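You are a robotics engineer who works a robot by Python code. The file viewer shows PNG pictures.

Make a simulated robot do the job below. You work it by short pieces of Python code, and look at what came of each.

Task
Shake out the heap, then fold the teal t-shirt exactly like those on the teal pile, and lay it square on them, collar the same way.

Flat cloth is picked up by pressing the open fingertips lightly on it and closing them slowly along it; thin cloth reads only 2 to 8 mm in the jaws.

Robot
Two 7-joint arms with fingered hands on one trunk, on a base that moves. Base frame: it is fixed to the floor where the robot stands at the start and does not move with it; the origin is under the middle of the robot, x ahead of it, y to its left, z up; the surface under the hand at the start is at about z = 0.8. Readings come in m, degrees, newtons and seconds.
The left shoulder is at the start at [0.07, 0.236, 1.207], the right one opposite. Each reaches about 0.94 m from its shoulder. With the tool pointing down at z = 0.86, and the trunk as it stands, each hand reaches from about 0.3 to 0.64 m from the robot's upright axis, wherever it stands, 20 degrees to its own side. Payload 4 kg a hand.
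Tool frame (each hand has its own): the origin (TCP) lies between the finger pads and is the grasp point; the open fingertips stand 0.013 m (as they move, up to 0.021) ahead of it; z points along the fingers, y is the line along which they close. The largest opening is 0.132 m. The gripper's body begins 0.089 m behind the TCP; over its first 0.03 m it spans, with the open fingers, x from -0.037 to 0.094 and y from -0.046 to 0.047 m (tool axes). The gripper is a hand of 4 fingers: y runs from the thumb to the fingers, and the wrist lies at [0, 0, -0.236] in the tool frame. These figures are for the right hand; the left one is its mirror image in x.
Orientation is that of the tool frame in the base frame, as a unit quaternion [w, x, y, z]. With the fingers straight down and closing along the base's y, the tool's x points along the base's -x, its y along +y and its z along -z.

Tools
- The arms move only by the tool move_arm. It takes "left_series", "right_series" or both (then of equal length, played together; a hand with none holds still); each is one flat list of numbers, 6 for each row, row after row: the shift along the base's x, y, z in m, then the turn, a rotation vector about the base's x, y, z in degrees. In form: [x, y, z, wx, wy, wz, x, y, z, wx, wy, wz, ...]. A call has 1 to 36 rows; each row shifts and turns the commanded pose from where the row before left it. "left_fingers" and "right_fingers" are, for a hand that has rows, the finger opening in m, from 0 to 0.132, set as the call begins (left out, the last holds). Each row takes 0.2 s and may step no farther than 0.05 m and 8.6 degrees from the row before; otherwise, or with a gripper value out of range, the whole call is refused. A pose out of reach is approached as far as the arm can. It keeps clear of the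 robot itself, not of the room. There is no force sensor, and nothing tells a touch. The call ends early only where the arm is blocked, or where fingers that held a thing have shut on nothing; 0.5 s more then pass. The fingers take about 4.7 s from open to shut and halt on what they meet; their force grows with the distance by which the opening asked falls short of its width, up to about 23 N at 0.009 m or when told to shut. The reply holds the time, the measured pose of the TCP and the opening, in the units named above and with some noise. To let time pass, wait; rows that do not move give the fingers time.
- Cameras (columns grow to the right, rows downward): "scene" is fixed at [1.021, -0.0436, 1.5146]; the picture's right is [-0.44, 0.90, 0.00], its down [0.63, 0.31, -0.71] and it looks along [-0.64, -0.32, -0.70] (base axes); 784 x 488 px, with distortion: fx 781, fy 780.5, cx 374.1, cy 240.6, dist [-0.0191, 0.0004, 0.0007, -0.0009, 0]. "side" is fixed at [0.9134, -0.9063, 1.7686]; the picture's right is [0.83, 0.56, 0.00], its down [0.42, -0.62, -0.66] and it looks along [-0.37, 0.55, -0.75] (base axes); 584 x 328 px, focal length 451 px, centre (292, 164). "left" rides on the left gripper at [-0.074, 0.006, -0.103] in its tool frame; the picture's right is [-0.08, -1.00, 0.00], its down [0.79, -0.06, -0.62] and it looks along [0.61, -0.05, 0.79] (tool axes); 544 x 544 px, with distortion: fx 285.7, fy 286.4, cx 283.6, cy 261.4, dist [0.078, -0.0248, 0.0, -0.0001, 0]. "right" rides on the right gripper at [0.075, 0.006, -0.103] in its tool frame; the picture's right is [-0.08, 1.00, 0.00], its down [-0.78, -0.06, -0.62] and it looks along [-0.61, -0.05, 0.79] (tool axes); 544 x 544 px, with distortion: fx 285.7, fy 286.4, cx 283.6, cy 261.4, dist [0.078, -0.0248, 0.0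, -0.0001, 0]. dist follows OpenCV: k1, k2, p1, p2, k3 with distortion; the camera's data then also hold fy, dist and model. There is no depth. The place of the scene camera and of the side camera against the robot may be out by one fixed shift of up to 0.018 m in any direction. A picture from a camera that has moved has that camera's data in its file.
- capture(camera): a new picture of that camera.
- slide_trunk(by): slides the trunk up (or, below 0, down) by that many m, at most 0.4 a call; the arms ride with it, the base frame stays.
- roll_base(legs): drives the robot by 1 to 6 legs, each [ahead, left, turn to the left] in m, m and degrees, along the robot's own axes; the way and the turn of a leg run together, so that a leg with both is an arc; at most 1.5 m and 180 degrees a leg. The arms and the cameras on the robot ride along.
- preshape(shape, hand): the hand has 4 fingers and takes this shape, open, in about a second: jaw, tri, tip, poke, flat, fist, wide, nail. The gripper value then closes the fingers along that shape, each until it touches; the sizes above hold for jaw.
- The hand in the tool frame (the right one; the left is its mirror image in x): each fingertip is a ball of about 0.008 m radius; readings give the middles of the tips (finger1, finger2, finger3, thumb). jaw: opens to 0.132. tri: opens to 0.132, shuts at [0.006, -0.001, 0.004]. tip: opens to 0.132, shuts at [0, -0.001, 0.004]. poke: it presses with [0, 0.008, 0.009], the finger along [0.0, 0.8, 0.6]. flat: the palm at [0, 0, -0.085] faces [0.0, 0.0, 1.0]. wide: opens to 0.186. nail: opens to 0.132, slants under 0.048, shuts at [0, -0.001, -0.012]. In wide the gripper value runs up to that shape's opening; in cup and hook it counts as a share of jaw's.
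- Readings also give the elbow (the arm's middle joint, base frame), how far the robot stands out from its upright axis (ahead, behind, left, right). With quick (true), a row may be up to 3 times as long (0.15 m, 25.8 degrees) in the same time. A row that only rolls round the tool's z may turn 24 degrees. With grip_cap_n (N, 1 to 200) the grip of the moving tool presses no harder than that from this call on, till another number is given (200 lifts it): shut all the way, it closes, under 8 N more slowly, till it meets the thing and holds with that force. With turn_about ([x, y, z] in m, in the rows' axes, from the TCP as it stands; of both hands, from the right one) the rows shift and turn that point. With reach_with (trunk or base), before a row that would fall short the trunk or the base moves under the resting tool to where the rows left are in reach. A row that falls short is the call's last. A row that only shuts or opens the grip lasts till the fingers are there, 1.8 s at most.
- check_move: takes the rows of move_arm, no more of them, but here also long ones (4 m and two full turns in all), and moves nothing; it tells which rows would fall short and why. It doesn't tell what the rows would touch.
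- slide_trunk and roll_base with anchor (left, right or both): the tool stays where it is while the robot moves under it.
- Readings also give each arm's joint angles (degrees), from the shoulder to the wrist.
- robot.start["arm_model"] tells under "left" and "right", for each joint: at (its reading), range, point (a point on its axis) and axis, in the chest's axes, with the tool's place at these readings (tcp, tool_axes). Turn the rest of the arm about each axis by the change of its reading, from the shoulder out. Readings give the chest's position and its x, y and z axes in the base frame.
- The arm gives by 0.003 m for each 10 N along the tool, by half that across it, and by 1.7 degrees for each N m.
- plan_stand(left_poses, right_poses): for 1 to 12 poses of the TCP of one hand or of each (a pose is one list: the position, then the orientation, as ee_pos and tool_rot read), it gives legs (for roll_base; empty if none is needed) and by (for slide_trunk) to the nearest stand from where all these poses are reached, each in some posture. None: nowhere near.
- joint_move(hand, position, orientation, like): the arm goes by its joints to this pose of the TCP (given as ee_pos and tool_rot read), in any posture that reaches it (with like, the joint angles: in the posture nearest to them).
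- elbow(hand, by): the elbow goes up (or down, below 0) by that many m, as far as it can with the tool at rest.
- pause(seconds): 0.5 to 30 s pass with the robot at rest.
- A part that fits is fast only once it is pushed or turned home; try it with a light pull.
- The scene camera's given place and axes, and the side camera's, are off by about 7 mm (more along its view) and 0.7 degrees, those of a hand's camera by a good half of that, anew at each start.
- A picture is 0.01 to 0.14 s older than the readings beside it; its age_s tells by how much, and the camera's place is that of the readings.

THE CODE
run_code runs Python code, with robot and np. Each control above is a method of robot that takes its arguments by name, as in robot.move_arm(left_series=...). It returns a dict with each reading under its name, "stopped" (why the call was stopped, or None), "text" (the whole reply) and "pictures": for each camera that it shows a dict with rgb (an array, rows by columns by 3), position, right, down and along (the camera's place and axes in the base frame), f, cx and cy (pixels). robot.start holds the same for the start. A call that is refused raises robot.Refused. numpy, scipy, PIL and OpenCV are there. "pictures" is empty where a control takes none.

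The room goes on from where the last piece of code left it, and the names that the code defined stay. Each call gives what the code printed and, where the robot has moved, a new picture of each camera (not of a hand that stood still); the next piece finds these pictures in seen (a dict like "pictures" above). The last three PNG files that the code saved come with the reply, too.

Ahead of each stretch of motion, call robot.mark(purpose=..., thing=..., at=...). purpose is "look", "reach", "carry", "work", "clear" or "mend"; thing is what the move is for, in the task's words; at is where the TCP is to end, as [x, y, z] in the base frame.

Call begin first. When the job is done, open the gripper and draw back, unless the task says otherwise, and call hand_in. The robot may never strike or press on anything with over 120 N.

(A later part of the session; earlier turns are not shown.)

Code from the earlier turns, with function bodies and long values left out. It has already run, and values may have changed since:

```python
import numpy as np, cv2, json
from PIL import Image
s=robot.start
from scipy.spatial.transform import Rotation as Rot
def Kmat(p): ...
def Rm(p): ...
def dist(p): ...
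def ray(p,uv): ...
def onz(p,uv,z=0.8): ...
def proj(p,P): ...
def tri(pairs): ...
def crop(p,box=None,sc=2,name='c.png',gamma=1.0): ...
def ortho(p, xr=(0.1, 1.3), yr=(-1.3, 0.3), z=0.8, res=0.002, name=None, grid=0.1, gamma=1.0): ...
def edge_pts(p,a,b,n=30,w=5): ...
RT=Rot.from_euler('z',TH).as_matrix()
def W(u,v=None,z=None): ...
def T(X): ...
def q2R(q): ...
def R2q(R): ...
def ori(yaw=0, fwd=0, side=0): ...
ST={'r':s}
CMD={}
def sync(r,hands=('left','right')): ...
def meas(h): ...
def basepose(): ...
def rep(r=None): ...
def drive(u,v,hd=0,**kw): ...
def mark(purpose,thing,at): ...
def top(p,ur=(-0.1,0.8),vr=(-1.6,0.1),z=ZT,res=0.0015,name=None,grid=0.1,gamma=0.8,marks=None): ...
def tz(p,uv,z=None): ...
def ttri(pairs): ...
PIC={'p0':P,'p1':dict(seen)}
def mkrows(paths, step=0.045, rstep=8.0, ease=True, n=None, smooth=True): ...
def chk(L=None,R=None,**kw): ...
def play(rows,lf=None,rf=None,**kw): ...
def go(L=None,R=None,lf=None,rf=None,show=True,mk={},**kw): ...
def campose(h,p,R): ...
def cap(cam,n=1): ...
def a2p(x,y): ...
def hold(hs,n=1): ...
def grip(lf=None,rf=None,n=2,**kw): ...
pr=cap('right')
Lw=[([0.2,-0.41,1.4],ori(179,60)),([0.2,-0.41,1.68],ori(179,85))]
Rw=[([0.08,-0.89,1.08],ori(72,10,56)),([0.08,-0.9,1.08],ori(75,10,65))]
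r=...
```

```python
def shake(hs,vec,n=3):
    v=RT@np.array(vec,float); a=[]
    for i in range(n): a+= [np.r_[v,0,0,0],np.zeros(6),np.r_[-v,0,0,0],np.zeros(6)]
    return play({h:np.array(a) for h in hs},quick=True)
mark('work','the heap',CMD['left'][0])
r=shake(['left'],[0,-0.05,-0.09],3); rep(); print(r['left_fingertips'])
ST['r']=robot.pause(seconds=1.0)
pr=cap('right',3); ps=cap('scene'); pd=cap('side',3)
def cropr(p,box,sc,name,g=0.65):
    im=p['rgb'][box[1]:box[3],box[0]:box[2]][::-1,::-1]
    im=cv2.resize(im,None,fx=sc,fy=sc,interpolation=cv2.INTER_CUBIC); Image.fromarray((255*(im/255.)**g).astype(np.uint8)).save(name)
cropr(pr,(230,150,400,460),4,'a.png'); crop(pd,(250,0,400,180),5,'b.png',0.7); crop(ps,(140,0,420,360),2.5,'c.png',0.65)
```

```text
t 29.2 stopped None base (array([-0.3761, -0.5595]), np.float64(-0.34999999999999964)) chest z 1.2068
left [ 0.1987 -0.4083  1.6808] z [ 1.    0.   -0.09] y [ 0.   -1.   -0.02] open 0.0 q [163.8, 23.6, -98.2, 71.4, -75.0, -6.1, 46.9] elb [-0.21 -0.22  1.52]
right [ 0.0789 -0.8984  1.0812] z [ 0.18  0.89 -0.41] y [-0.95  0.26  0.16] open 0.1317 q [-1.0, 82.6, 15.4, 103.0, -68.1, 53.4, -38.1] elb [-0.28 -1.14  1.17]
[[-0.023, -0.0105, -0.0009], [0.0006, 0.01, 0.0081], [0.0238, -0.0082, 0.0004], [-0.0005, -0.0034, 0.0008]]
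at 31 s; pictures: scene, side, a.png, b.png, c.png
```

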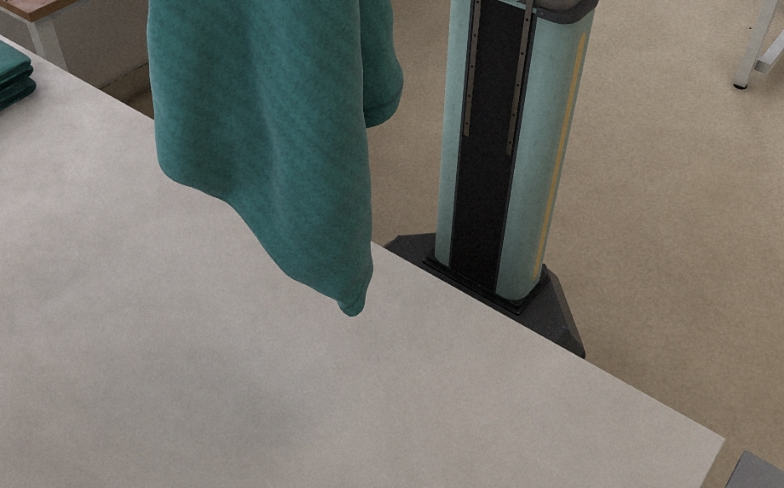

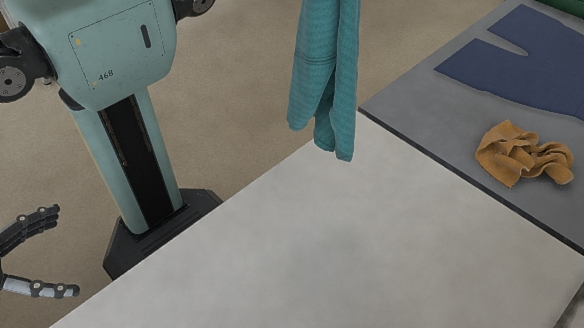

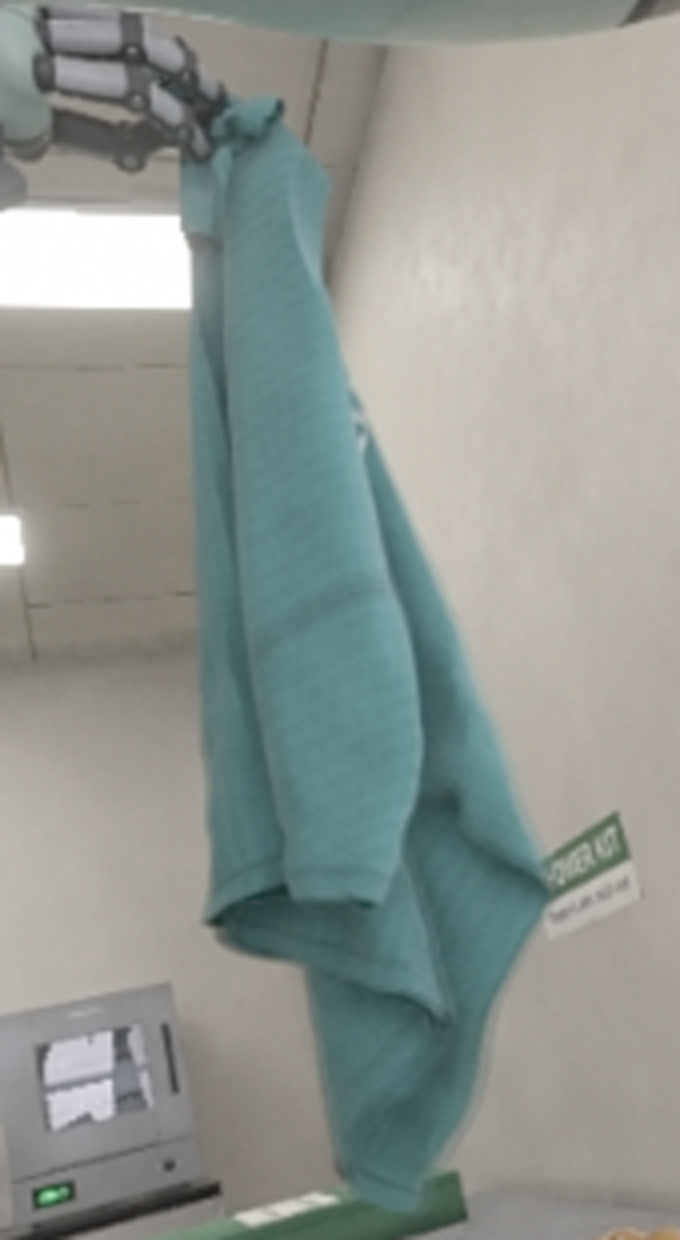

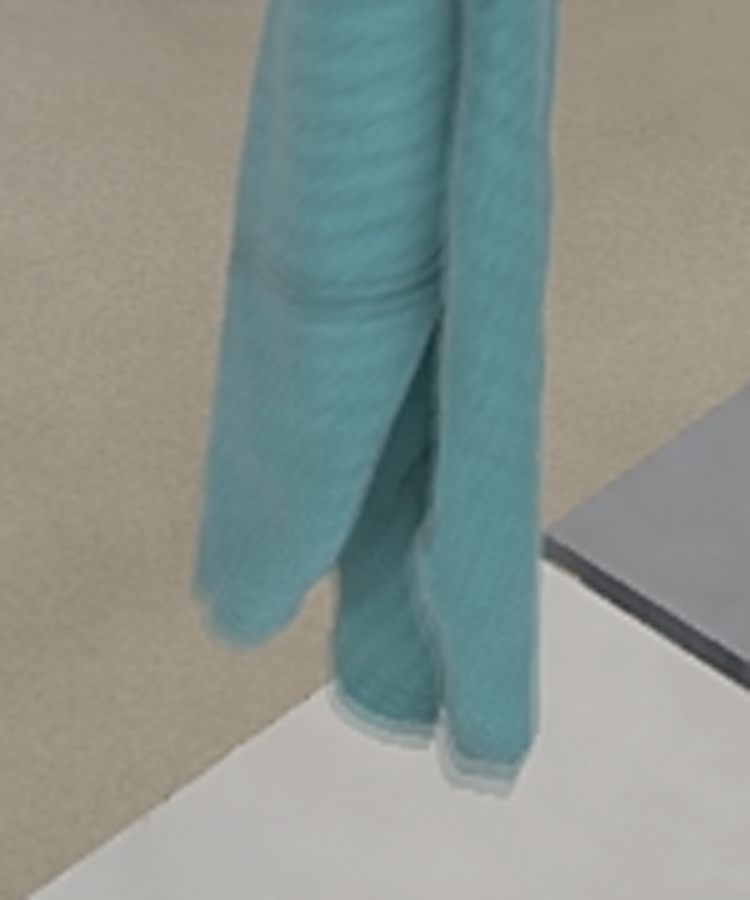

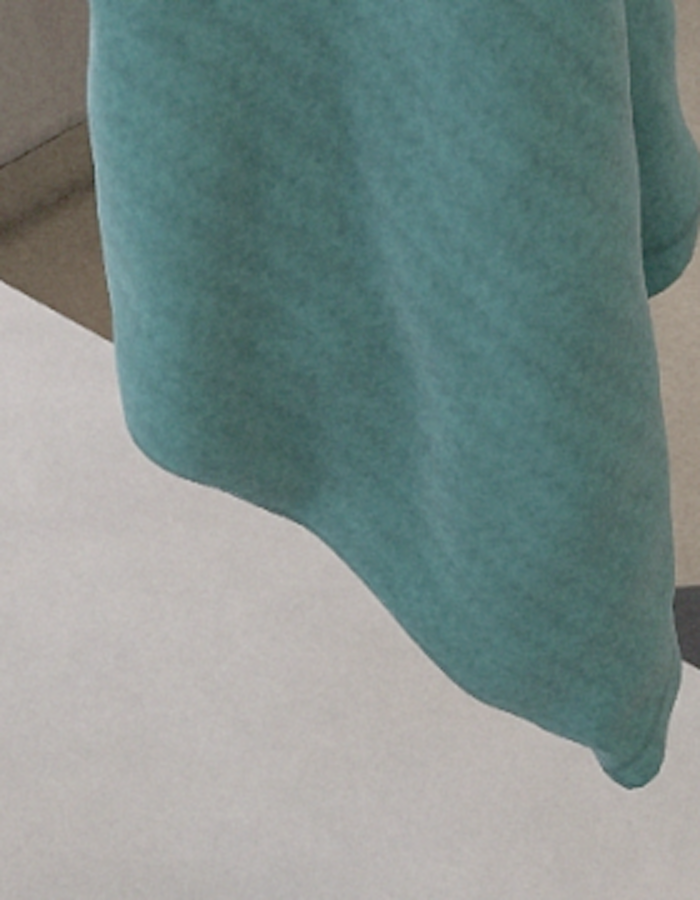

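```python
ST['r']=robot.pause(seconds=3.0)
pr=cap('right',1); ps=cap('scene'); pd=cap('side',1); pl=cap('left')
PIC['h1']=dict(right=pr,scene=ps,side=pd,left=pl)
cropr(pr,(230,150,400,460),4,'a.png'); crop(pd,(250,0,400,180),5,'b.png',0.7); crop(pl,(150,0,500,400),2.5,'c.png',0.55)
```

```text
at 38 s; pictures: scene, side, a.png, b.png, c.png
```

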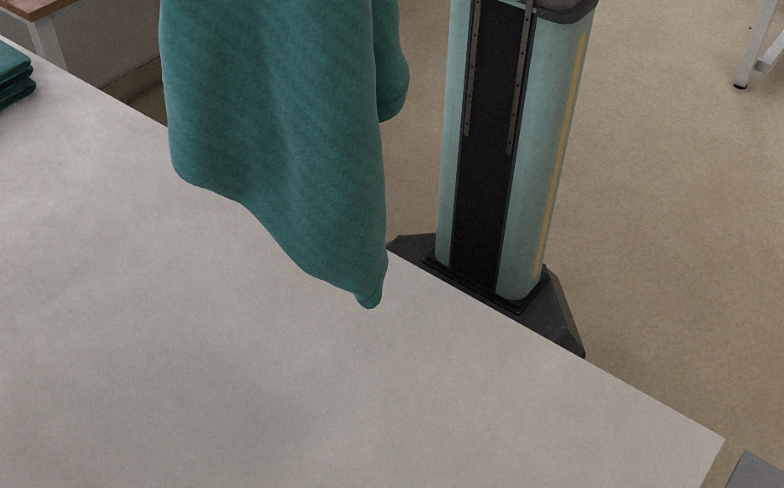

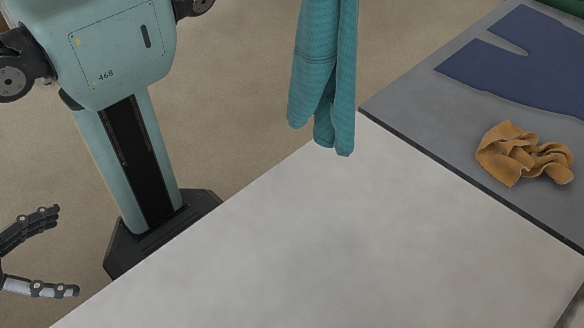

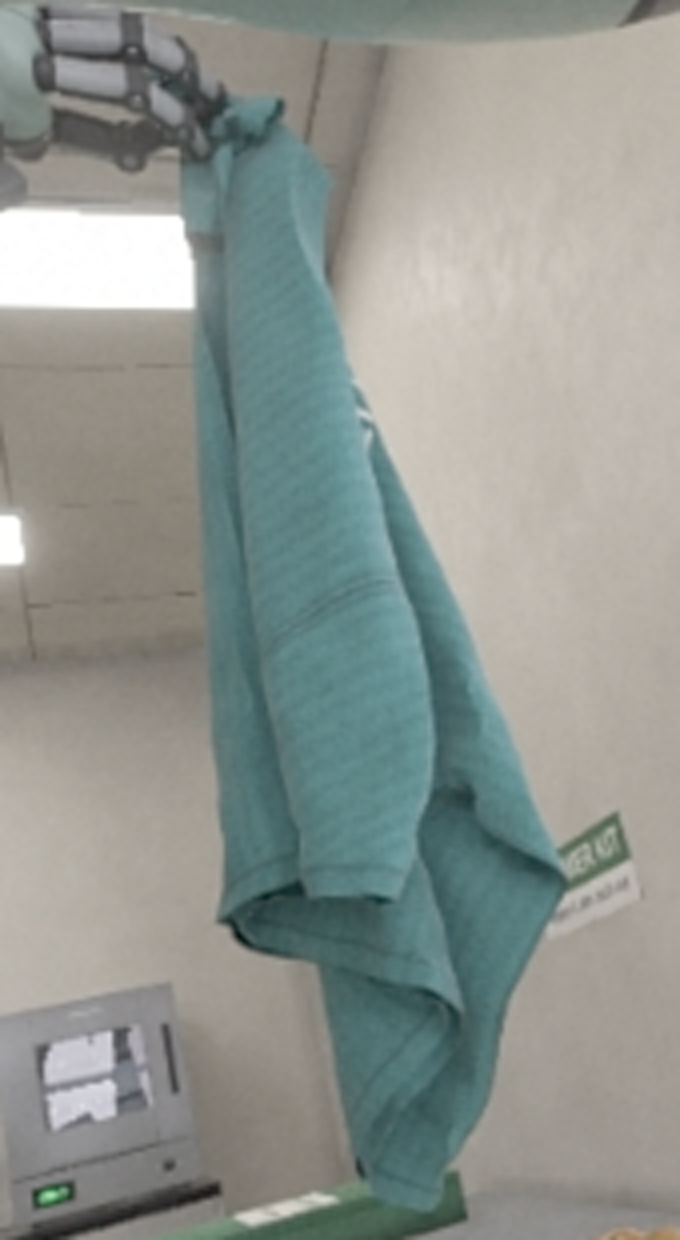

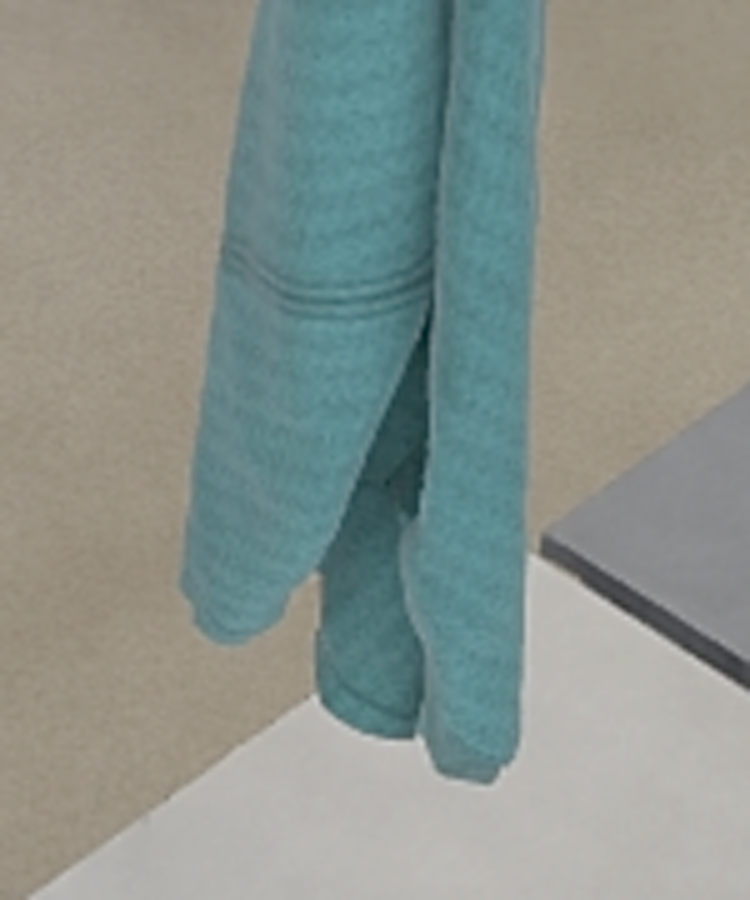

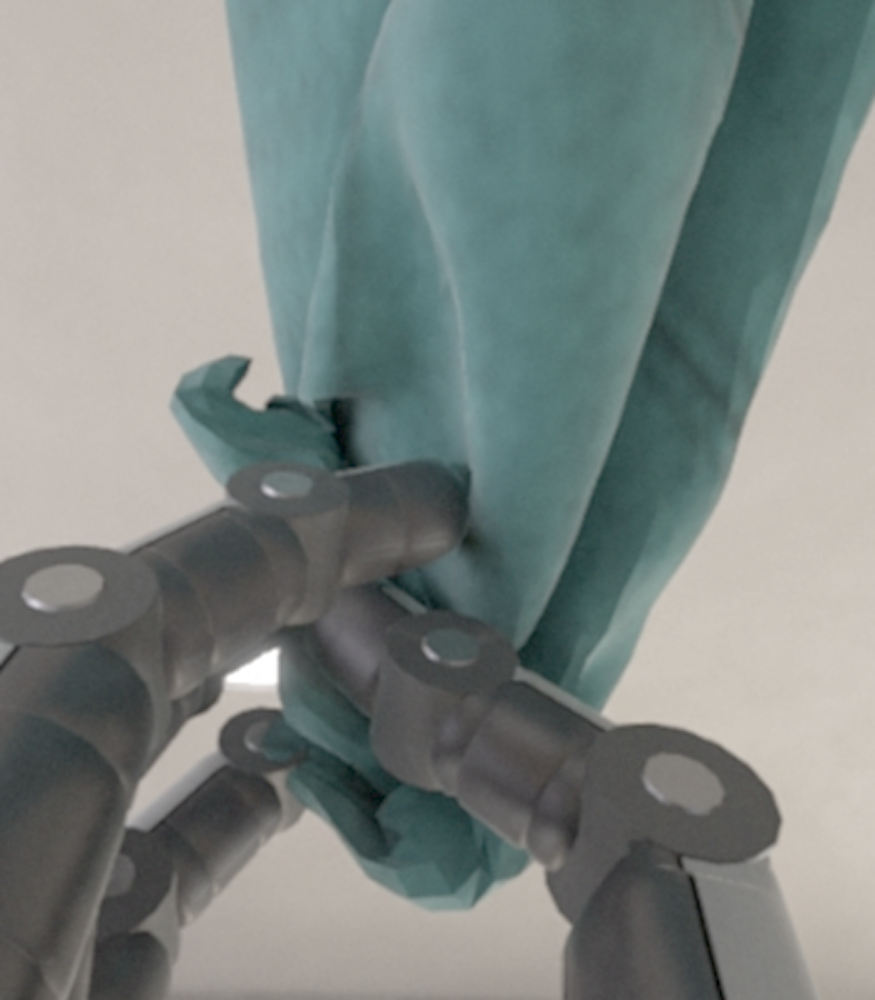

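```python
def rp(x,y): return (399-(x/4-0.375),459-(y/4-0.375))
def sp(x,y): return (250+x/5-0.4,y/5-0.4)
print('seam mid',ttri([(pr,rp(325,605)),(pd,sp(310,300))]))
print('seam left',ttri([(pr,rp(270,645)),(pd,sp(222,255))]))
print('seam right',ttri([(pr,rp(397,585)),(pd,sp(432,272))]))
print('cuff',ttri([(pr,rp(350,897)),(pd,sp(225,642))]))
print('lowest',ttri([(pr,rp(410,1208)),(pd,sp(375,735)),(ps,(370,308))]))
print('corner B',ttri([(pr,rp(565,875)),(pd,sp(480,780)),(ps,(178,178))]))
print('hem near',ttri([(pr,rp(225,925)),(ps,(395,113))]))
print(meas('left')[0])
```

```text
seam mid (array([ 0.2029, -0.4255,  1.3172]), array([0.0016, 0.0016]))
seam left (array([ 0.1623, -0.4203,  1.3043]), array([0.0067, 0.0067]))
seam right (array([ 0.2481, -0.411 ,  1.3369]), array([0.0054, 0.0054]))
cuff (array([ 0.1776, -0.4387,  1.1481]), array([0.0007, 0.0007]))
lowest (array([ 0.1877, -0.3188,  0.9827]), array([0.0152, 0.03  , 0.0183]))
corner B (array([ 0.3005, -0.4184,  1.1408]), array([0.0071, 0.0063, 0.0047]))
hem near (array([ 0.1334, -0.3317,  1.1538]), array([0.0117, 0.0117]))
[ 0.199  -0.4087  1.6806]
at 38 s; pictures: none, as the robot has not moved
```

```python
from scipy.optimize import least_squares
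AM=s['arm_model']
def fk(h,q):
    m=AM[h]; p=np.array(m['tcp']); R=np.array(m['tool_axes']).T; el=np.array(m['point'][3])
    for i in range(6,-1,-1):
        Ri=Rot.from_rotvec(np.array(m['axis'][i])/np.linalg.norm(m['axis'][i])*np.radians(q[i]-m['at'][i])).as_matrix(); o=np.array(m['point'][i])
        p=o+Ri@(p-o); R=Ri@R
        if i<3: el=o+Ri@(el-o)
    return p,R,el
def ik(h,p,R,base,cz,q0=None,hd=0,margin=3):
    Rb=Rot.from_euler('z',hd,degrees=True)
    pc=Rb.inv().apply(np.array(p)-np.array([base[0],base[1],cz]))-np.array([0.005,0,0]); Rc=(Rb.inv()*R).as_matrix()
    lo=np.array(AM[h]['range'])[:,0]+margin; hi=np.array(AM[h]['range'])[:,1]-margin
    q0=np.clip(np.array(q0 if q0 is not None else ST['r'][h+'_joint angles'],float),lo+.1,hi-.1)
    def f(q):
        a,b,_=fk(h,q); return np.r_[a-pc,0.3*Rot.from_matrix(b@Rc.T).as_rotvec(),2e-5*(q-q0)]
    o=least_squares(f,q0,bounds=(lo,hi),x_scale=30.,max_nfev=60)
    return o.x,np.linalg.norm(o.fun[:6]),Rb.apply(fk(h,o.x)[2])+np.array([base[0],base[1],cz])
b=basepose()[0]
for h in ('left','right'):
    p,R,_=fk(h,ST['r'][h+'_joint angles']); print(h,p+np.array([b[0],b[1],1.207]),meas(h)[0])
for cz in (1.207,1.45):
  for z in (1.55,1.62):
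    for fw in (0,20,40):
        q,e,el=ik('left',[0.17,-0.42,z],ori(0,fw),b,cz,q0=[150,20,-110,90,-70,20,-90]); print(cz,z,fw,q.round(),round(e,4),el.round(2))
d=ray(pl,[(446,176)])[0]; o=pl['position']
for t in (0.12,0.14,0.16,0.18): print(t,T(o+d*t))
```

```text
left [ 0.1917 -0.3983  1.6835] [ 0.199  -0.4087  1.6806]
right [ 0.0784 -0.8902  1.085 ] [ 0.079  -0.8984  1.081 ]
1.207 1.55 0 [ 167.    2. -144.   59.  -81.   78. -140.] 0.1621 [-0.21 -0.32  1.54]
1.207 1.55 20 [ 167.   -0. -144.   52.  -81.   71. -144.] 0.0897 [-0.21 -0.34  1.54]
1.207 1.55 40 [ 167.   -3. -144.   44.  -81.   64. -145.] 0.0262 [-0.21 -0.36  1.54]
1.207 1.62 0 [ 167.    2. -144.   52.  -81.   79. -141.] 0.2056 [-0.21 -0.33  1.54]
1.207 1.62 20 [ 167.   -1. -144.   44.  -81.   71. -145.] 0.133 [-0.21 -0.35  1.54]
1.207 1.62 40 [ 167.   -4. -144.   37.  -81.   64. -148.] 0.0594 [-0.21 -0.36  1.54]
1.45 1.55 0 [ 156.    2. -144.   71.  -81.   74. -138.] 0.0238 [-0.15 -0.33  1.76]
1.45 1.55 20 [ 156.   18. -121.   86.  -81.   44. -121.] 0.0 [-0.16 -0.24  1.75]
1.45 1.55 40 [ 158.   30. -112.  108.  -75.   20. -104.] 0.0 [-0.18 -0.18  1.74]
1.45 1.62 0 [ 161.    2. -144.   69.  -81.   76. -139.] 0.0614 [-0.18 -0.32  1.77]
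1.45 1.62 20 [ 164.    6. -137.   71.  -79.   62. -133.] 0.0 [-0.19 -0.31  1.78]
1.45 1.62 40 [ 162.   25. -113.   95.  -79.   28. -113.] 0.0 [-0.2  -0.2   1.76]
0.12 [ 0.1914 -0.3544  1.6425]
0.14 [ 0.2083 -0.3446  1.6471]
0.16 [ 0.2251 -0.3348  1.6516]
0.18 [ 0.2419 -0.325   1.6562]
at 38 s; pictures: none, as the robot has not moved
```

```python
mark('work','the teal t-shirt',[0.17,-0.42,1.6])
r=robot.slide_trunk(by=0.245,anchor='left'); ST['r']=r; sync(r); rep()
Lw=[([0.19,-0.41,1.64],ori(150,45)),([0.18,-0.42,1.61],ori(75,33)),([0.17,-0.42,1.60],ori(0,33))]
Rw=[([0.09,-0.87,1.38],ori(80,7,68)),([0.11,-0.82,1.45],ori(85,4,72)),([0.13,-0.76,1.50],ori(90,0,75))]
r=chk(Lw,Rw)
```

```text
t 41.7 stopped None base (array([-0.3762, -0.5594]), np.float64(-0.34999999999999964)) chest z 1.4495
left [ 0.1996 -0.4081  1.6798] z [ 1.   -0.   -0.09] y [-0.   -1.   -0.01] open 0.0 q [154.2, 39.5, -100.8, 122.3, -78.1, -26.3, 80.9] elb [-0.18 -0.13  1.71]
right [ 0.0788 -0.8987  1.3254] z [ 0.18  0.89 -0.41] y [-0.95  0.26  0.16] open 0.1317 q [-2.8, 83.2, 16.8, 103.1, -67.3, 54.1, -37.7] elb [-0.28 -1.14  1.42]
28 rows: every row is in reach
left fingertips at the last pose, as now bent (base frame): [[0.571, -0.367, 1.615], [0.561, -0.343, 1.595], [0.535, -0.357, 1.588], [0.554, -0.357, 1.601]]
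right fingertips at the last pose, as now bent (base frame): [[0.374, -0.663, 1.477], [0.375, -0.657, 1.499], [0.376, -0.651, 1.521], [0.521, -0.689, 1.5]]
at 42 s; pictures: scene, right, side
```

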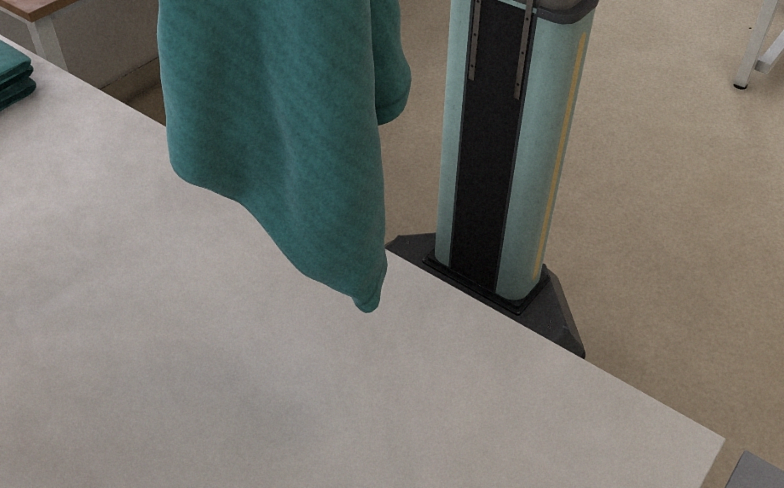

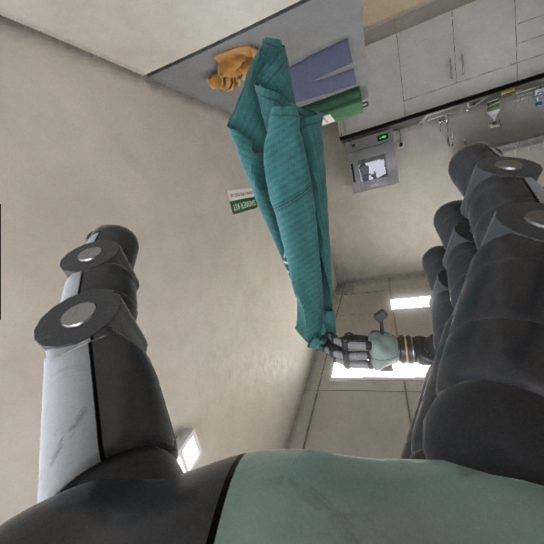

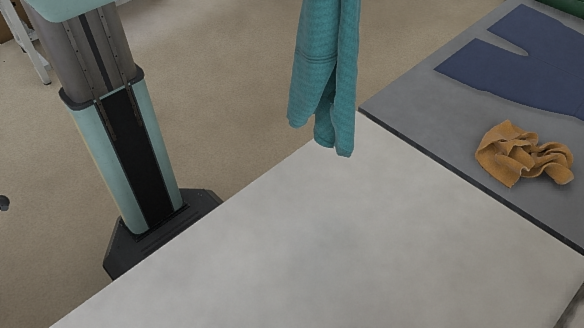

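```python
PIC['h2']=dict(seen)
Rw=[([0.10,-0.85,1.39],ori(80,7,68)),([0.13,-0.78,1.47],ori(85,4,72)),([0.15,-0.70,1.52],ori(90,0,75))]
r=go(Lw,Rw); print(r['left_fingertips'])
ST['r']=robot.pause(seconds=2.0)
pr=cap('right'); pl=cap('left'); PIC['h3']=dict(right=pr,left=pl,side=cap('side'),scene=cap('scene'))
cropr(pr,(150,0,420,400),3,'a.png'); crop(pl,(100,0,544,544),2,'c.png',0.55)
```

```text
t 48.3 stopped None base (array([-0.3762, -0.5594]), np.float64(-0.34999999999999964)) chest z 1.4523
left [ 0.1696 -0.4204  1.6013] z [ 0.54  0.   -0.84] y [-0.  1.  0.] open 0.0 q [167.0, 20.5, -125.6, 93.7, -70.8, 39.5, -113.0] elb [-0.21 -0.23  1.77]
right [ 0.1501 -0.6997  1.5213] z [-0.    0.97 -0.26] y [-1. -0. -0.] open 0.1317 q [-41.3, 118.6, 47.1, 102.0, 7.9, 58.8, 15.4] elb [-0.17 -1.09  1.58]
[[-0.0228, -0.0122, -0.0006], [0.0003, 0.0117, 0.0089], [0.0229, -0.0097, 0.0005], [-0.0011, -0.0025, 0.0]]
at 50 s; pictures: scene, right, left, side, a.png, c.png
```

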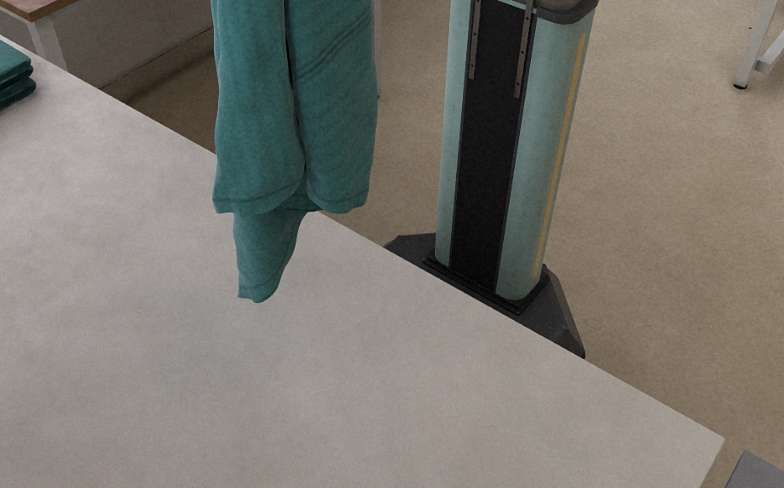

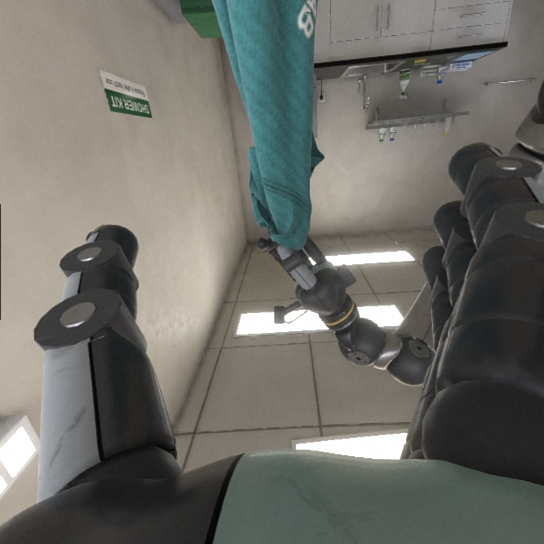

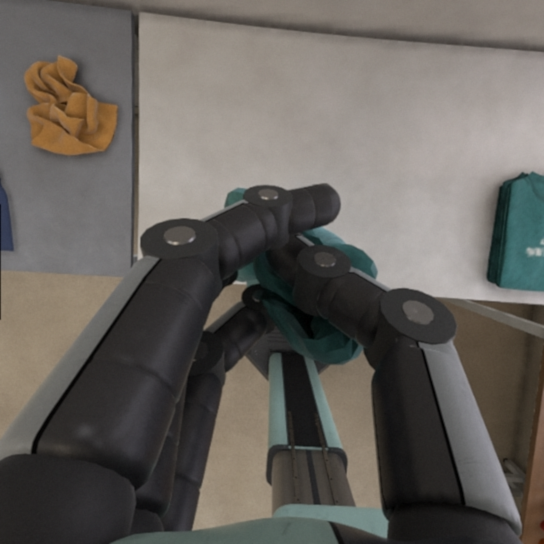

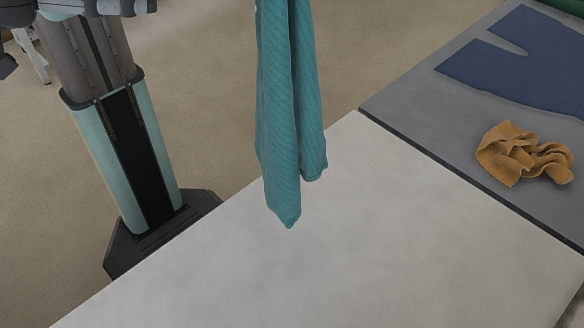

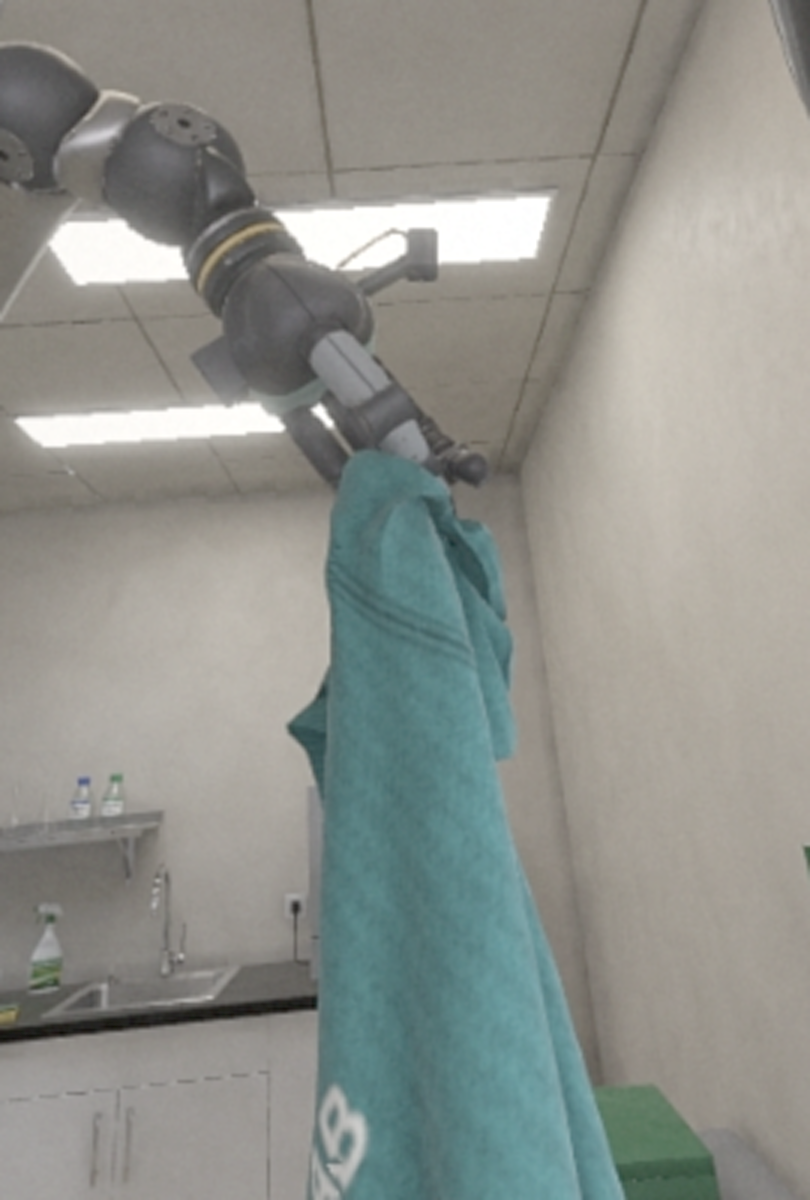

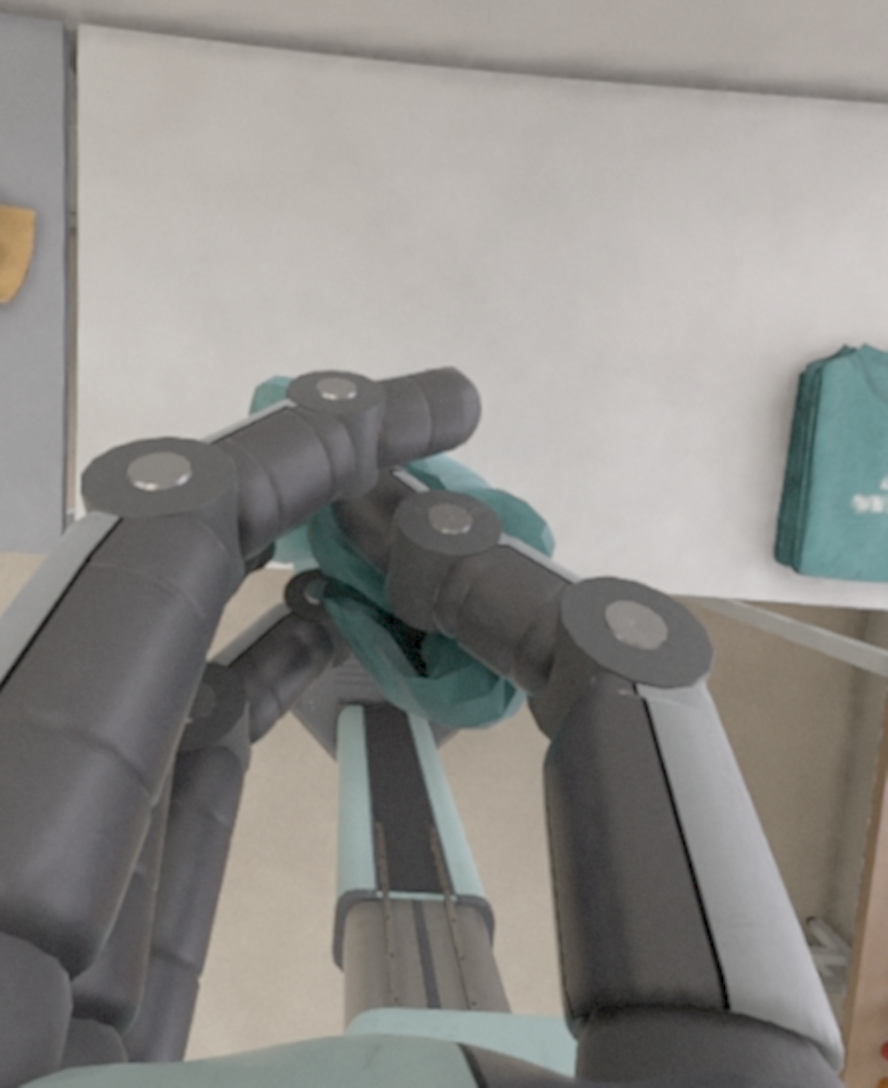

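```python
def onplane(p,uv,ax,val):
    d=ray(p,uv)@RT; o=T(p['position']); return o+d*((val-o[ax])/d[:,ax])[:,None]
def rp(x,y): return (419-(x/3-0.33),399-(y/3-0.33))
for v in (-0.42,-0.44,-0.46):
    print(v,onplane(pr,[rp(330,570),rp(470,655),rp(290,725),rp(375,452),rp(510,755),rp(340,1130)],1,v).round(3).tolist())
pr5=cap('right',4)
cropr(pr5,(230,110,350,280),7,'a.png',0.6)
cropr(PIC['h2']['right'],(260,230,370,380),7,'b.png',0.6)
```

```text
-0.42 [[0.122, -0.42, 1.567], [0.184, -0.42, 1.524], [0.103, -0.42, 1.501], [0.147, -0.42, 1.624], [0.196, -0.42, 1.482], [0.119, -0.42, 1.365]]
-0.44 [[0.123, -0.44, 1.562], [0.182, -0.44, 1.522], [0.105, -0.44, 1.5], [0.147, -0.44, 1.616], [0.194, -0.44, 1.482], [0.12, -0.44, 1.37]]
-0.46 [[0.124, -0.46, 1.558], [0.18, -0.46, 1.519], [0.107, -0.46, 1.498], [0.146, -0.46, 1.609], [0.191, -0.46, 1.482], [0.121, -0.46, 1.376]]
at 50 s; pictures: a.png, b.png
```

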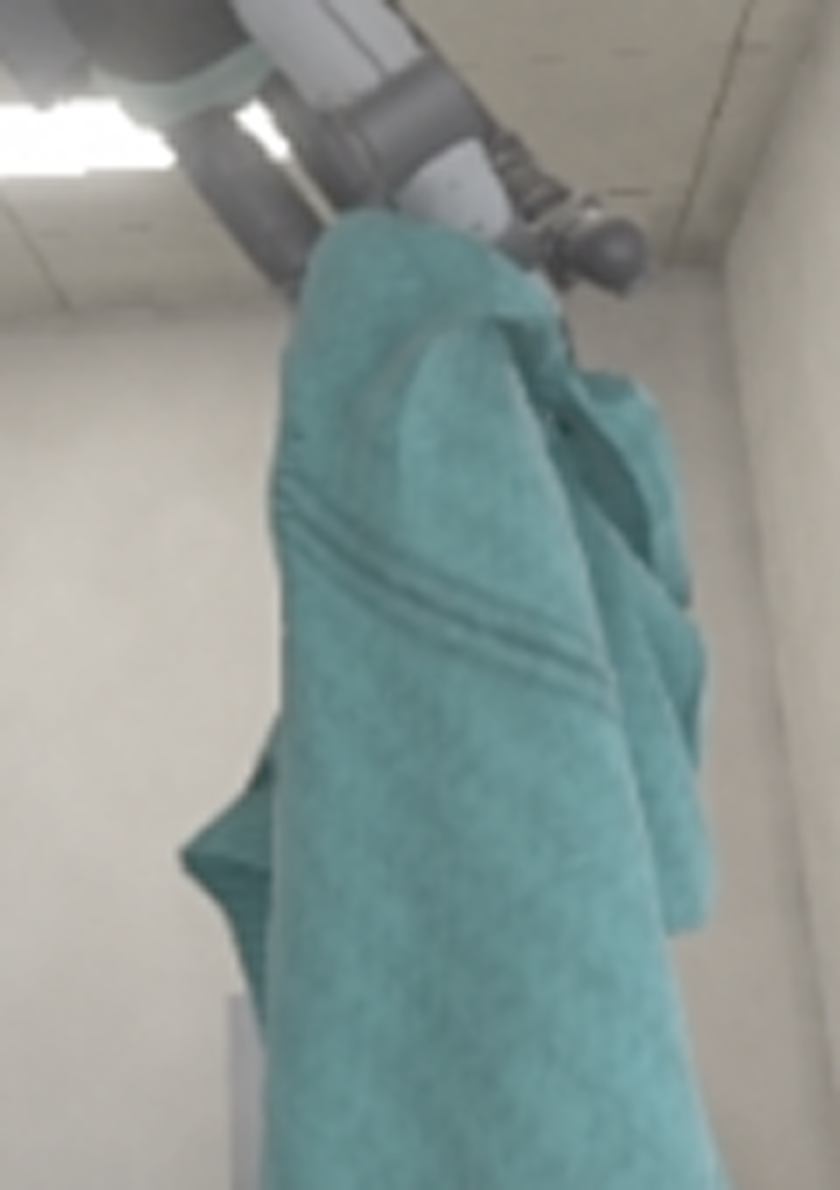

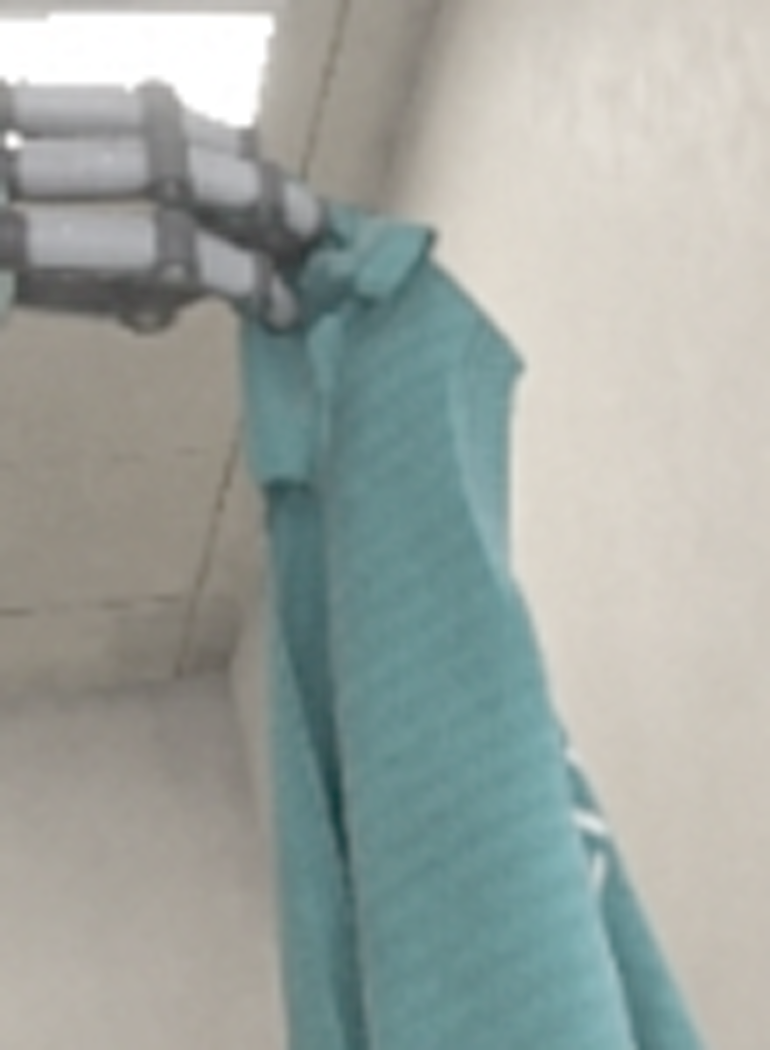

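```python
def hor(az,el=0,roll=0):
    return Rot.from_euler('z',az,degrees=True)*ori(roll,90+el)
def back(p,R,d): return np.array(p)-R.as_matrix()[:,2]*d
Rg=hor(40,0); tgt=np.array([0.225,-0.41,1.55])
Lw=[([0.27,-0.41,1.60],ori(0,33))]
Rw=[(back(tgt,Rg,0.12),Rg)]
r=chk(Lw,Rw)
if 'every row is in reach' in r['text']:
    mark('reach','the teal t-shirt',tgt); go(Lw,Rw,rf=0.07,mk=dict(n=12))
    ST['r']=robot.pause(seconds=1.5)
    pr=cap('right'); PIC['h4']=dict(right=pr,left=cap('left'))
    cropr(pr,(130,0,450,400),3,'a.png',0.6)
```

```text
8 rows: every row is in reach
left fingertips at the last pose, as now bent (base frame): [[0.67, -0.379, 1.615], [0.662, -0.353, 1.594], [0.634, -0.37, 1.589], [0.654, -0.366, 1.601]]
right fingertips at the last pose, as now bent (base frame): [[0.475, -0.343, 1.528], [0.475, -0.343, 1.551], [0.475, -0.343, 1.574], [0.545, -0.475, 1.551]]
t 53.4 stopped None base (array([-0.3762, -0.5594]), np.float64(-0.34999999999999964)) chest z 1.4519
left [ 0.2697 -0.4092  1.6013] z [ 0.54  0.   -0.84] y [-0.  1.  0.] open 0.0 q [155.5, 13.0, -130.3, 72.0, -70.1, 39.6, -125.1] elb [-0.15 -0.27  1.76]
right [ 0.1328 -0.4859  1.5512] z [ 0.77  0.64 -0.01] y [-0.64  0.77  0.  ] open 0.0696 q [-39.5, 146.8, 69.4, 136.4, -23.1, -46.9, 56.6] elb [-0.11 -0.96  1.68]
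at 55 s; pictures: scene, right, left, side, a.png
```

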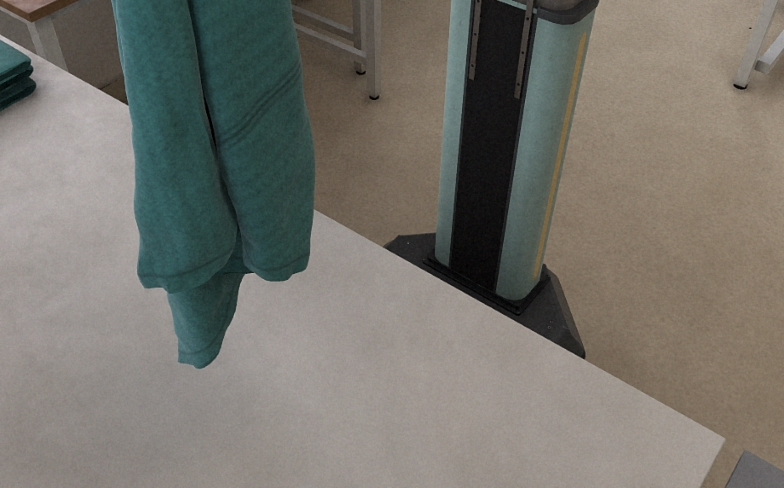

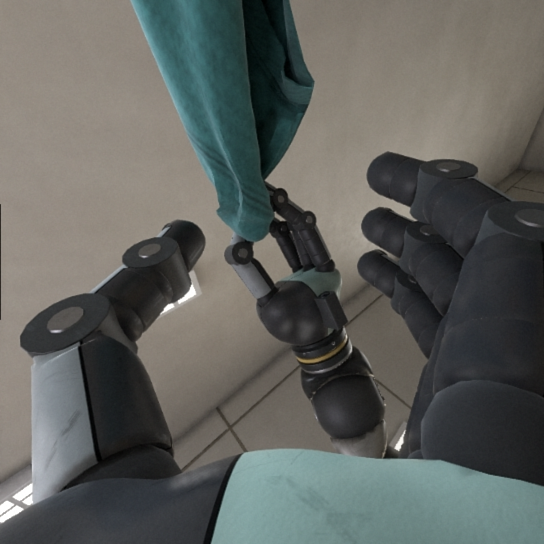

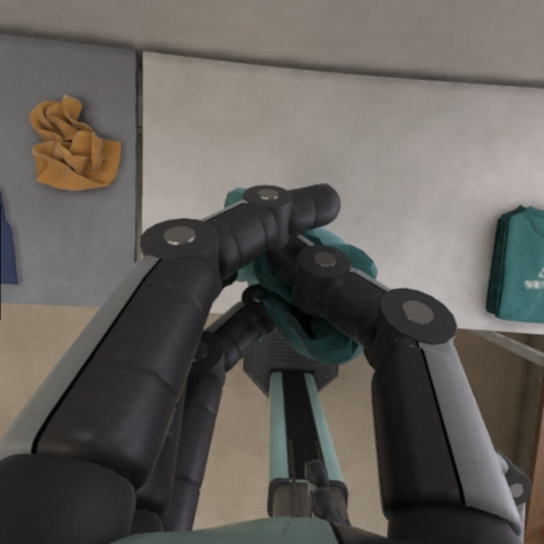

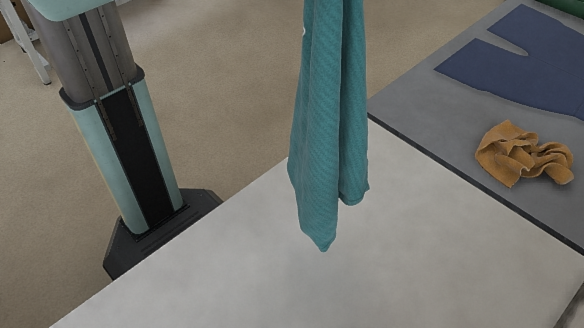

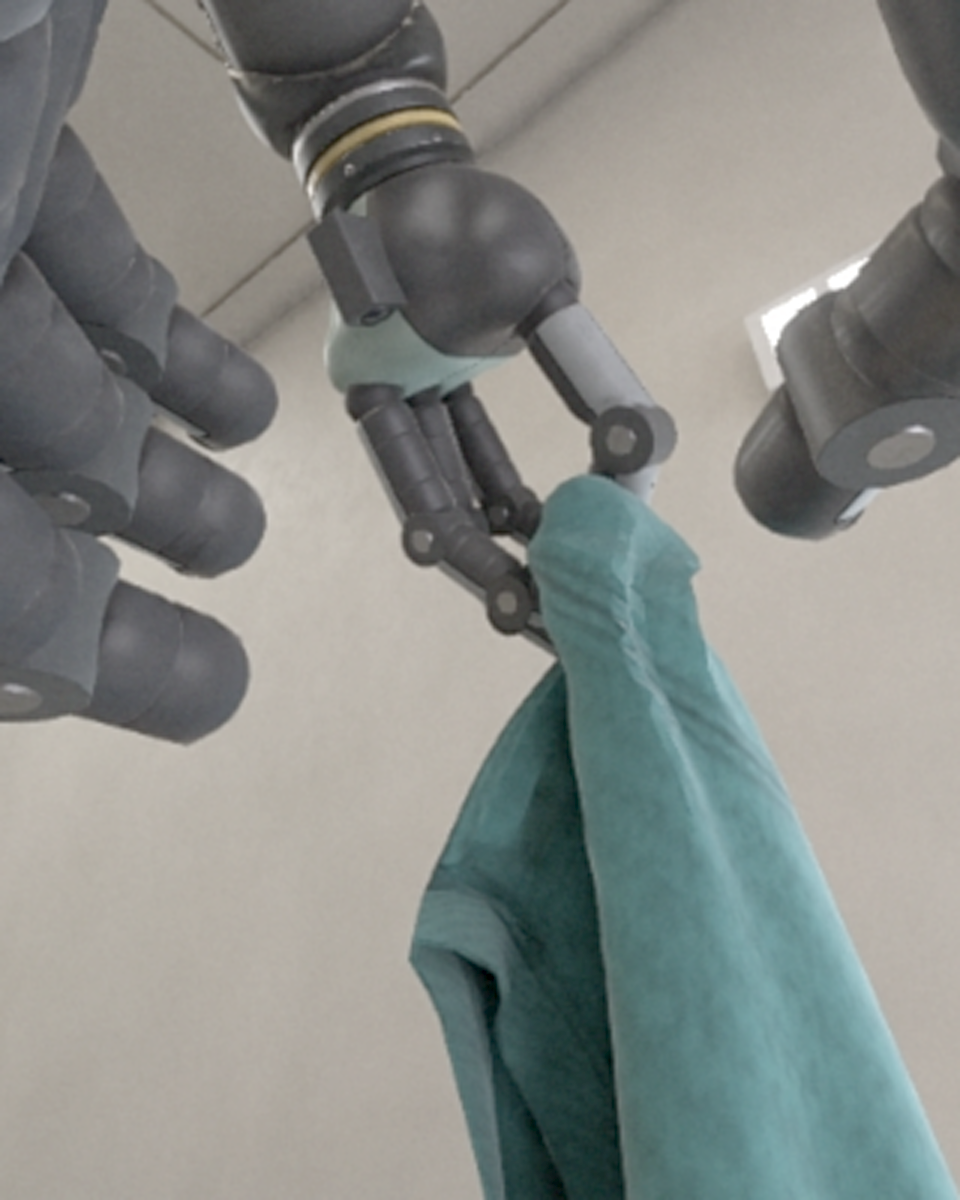

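```python
Rg=hor(30,0); tgt=np.array([0.22,-0.39,1.25])
Rw=[(back(tgt,Rg,0.15),Rg)]
r=chk(None,Rw)
if 'every row is in reach' in r['text']:
    mark('reach','the teal t-shirt',tgt); go(None,Rw)
    pr=cap('right'); PIC['h5']=dict(right=pr,scene=cap('scene'),side=cap('side'))
    cropr(pr,(130,0,450,400),3,'a.png',0.6); crop(PIC['h5']['scene'],(100,0,340,380),3,'b.png',0.6)
```

```text
8 rows: right hand would fall short: row 3, 4, 5, 6, 7, 8 (row 3: joint 1, 2 at its end (1 is at the shoulder); short by 0.012 m and 1.0 degrees; another posture of the arm reaches the last pose; with reach_with the robot looks for a place from which the rows are in reach)
right fingertips at the last pose, as now bent (base frame): [[0.459, -0.337, 1.228], [0.459, -0.337, 1.251], [0.459, -0.337, 1.274], [0.485, -0.42, 1.251]]
at 57 s; pictures: scene, side
```

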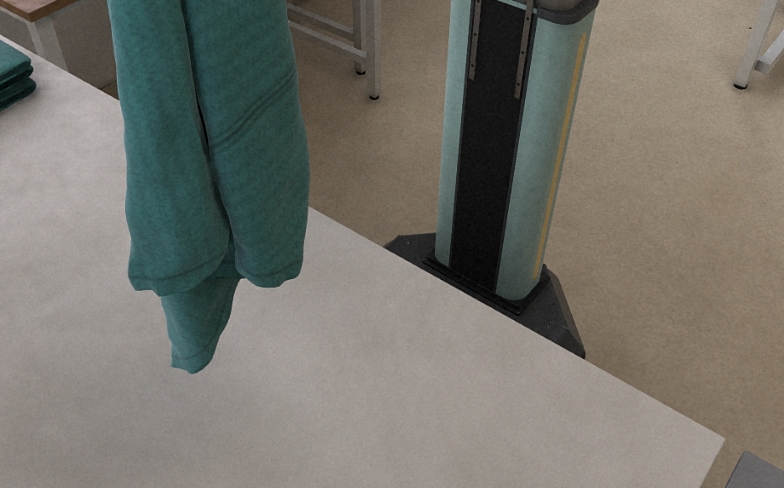

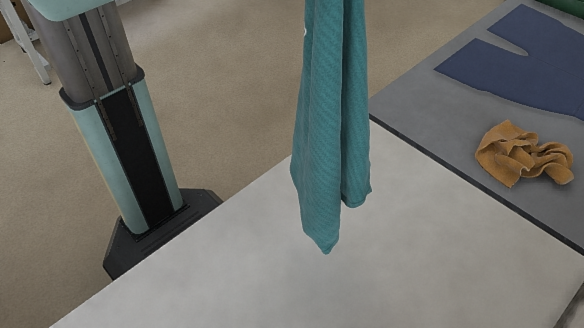

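```python
b=basepose()[0]
for az,el in ((30,0),(30,-20),(45,-20),(20,-25)):
    Rg=hor(az,el); p=back(tgt,Rg,0.15)
    for q0 in ([-20,60,20,110,0,0,0],[-39,140,69,130,-23,-46,56],[0,90,15,110,-60,40,-20]):
        q,e,elb=ik('right',p,Rg,b,1.45,q0=q0); print(az,el,q.round(),round(e,4),elb.round(2))
    chk(None,[(p,Rg)])
```

```text
30 0 [ -14.    3.  -48.  131.   19.  -26. -107.] 0.0 [-0.37 -0.79  1.11]
30 0 [-63. 144.  43. 141.  22. -53.   8.] 0.1382 [-0.04 -0.98  1.56]
30 0 [ -20.   -2.  -43.  131.   11.  -25. -110.] 0.0 [-0.4  -0.76  1.12]
8 rows: right hand would fall short: row 3, 4, 5, 6, 7, 8 (row 3: joint 1, 2 at its end (1 is at the shoulder); short by 0.012 m and 1.0 degrees; another posture of the arm reaches the last pose; with reach_with the robot looks for a place from which the rows are in reach)
right fingertips at the last pose, as now bent (base frame): [[0.459, -0.337, 1.228], [0.459, -0.337, 1.251], [0.459, -0.337, 1.274], [0.485, -0.42, 1.251]]
30 -20 [ 42.  17. -57. 137. -42. -85.  -3.] 0.0 [-0.07 -0.87  1.21]
30 -20 [-63. 144.  59. 141. -14. -52.  39.] 0.0816 [-0.04 -0.98  1.57]
30 -20 [ 38.  12. -51. 137. -56. -86.   3.] 0.0 [-0.08 -0.84  1.19]
7 rows: right hand would fall short: row 2, 3, 4, 5, 6, 7 (row 2: joint 1, 2 at its end (1 is at the shoulder); short by 0.021 m and 2.0 degrees; another posture of the arm reaches the last pose; with reach_with the robot looks for a place from which the rows are in reach)
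right fingertips at the last pose, as now bent (base frame): [[0.46, -0.337, 1.279], [0.468, -0.334, 1.301], [0.475, -0.332, 1.322], [0.494, -0.417, 1.301]]
45 -20 [ 35.  23. -36. 137. -59. -55.  -4.] 0.0 [-0.1  -0.91  1.2 ]
45 -20 [-63. 144.  53. 139.  -0. -45.  22.] 0.0171 [-0.04 -0.98  1.57]
45 -20 [ 34.  23. -36. 137. -60. -55.  -4.] 0.0001 [-0.1  -0.91  1.2 ]
7 rows: right hand would fall short: row 7 (row 7: joint 1, 2 at its end (1 is at the shoulder); short by 0.012 m and 1.0 degrees; another posture of the arm reaches the last pose; with reach_with the robot looks for a place from which the rows are in reach)
right fingertips at the last pose, as now bent (base frame): [[0.466, -0.376, 1.279], [0.473, -0.372, 1.301], [0.479, -0.367, 1.322], [0.52, -0.445, 1.301]]
20 -25 [  39.    1.  -57.  131.  -38. -104.  -11.] 0.0 [-0.08 -0.78  1.19]
20 -25 [-63. 144.  68. 141. -33. -48.  57.] 0.1291 [-0.04 -0.97  1.58]
20 -25 [  34.   -3.  -52.  131.  -49. -105.   -7.] 0.0 [-0.1  -0.75  1.18]
6 rows: right hand would fall short: row 1, 2, 3, 4, 5, 6 (row 1: joint 2 at its end (1 is at the shoulder); short by 0.003 m and 0.0 degrees; another posture of the arm reaches the last pose; with reach_with the robot looks for a place from which the rows are in reach)
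right fingertips at the last pose, as now bent (base frame): [[0.465, -0.311, 1.291], [0.474, -0.309, 1.312], [0.484, -0.308, 1.333], [0.486, -0.395, 1.313]]
at 57 s; pictures: scene, side
```

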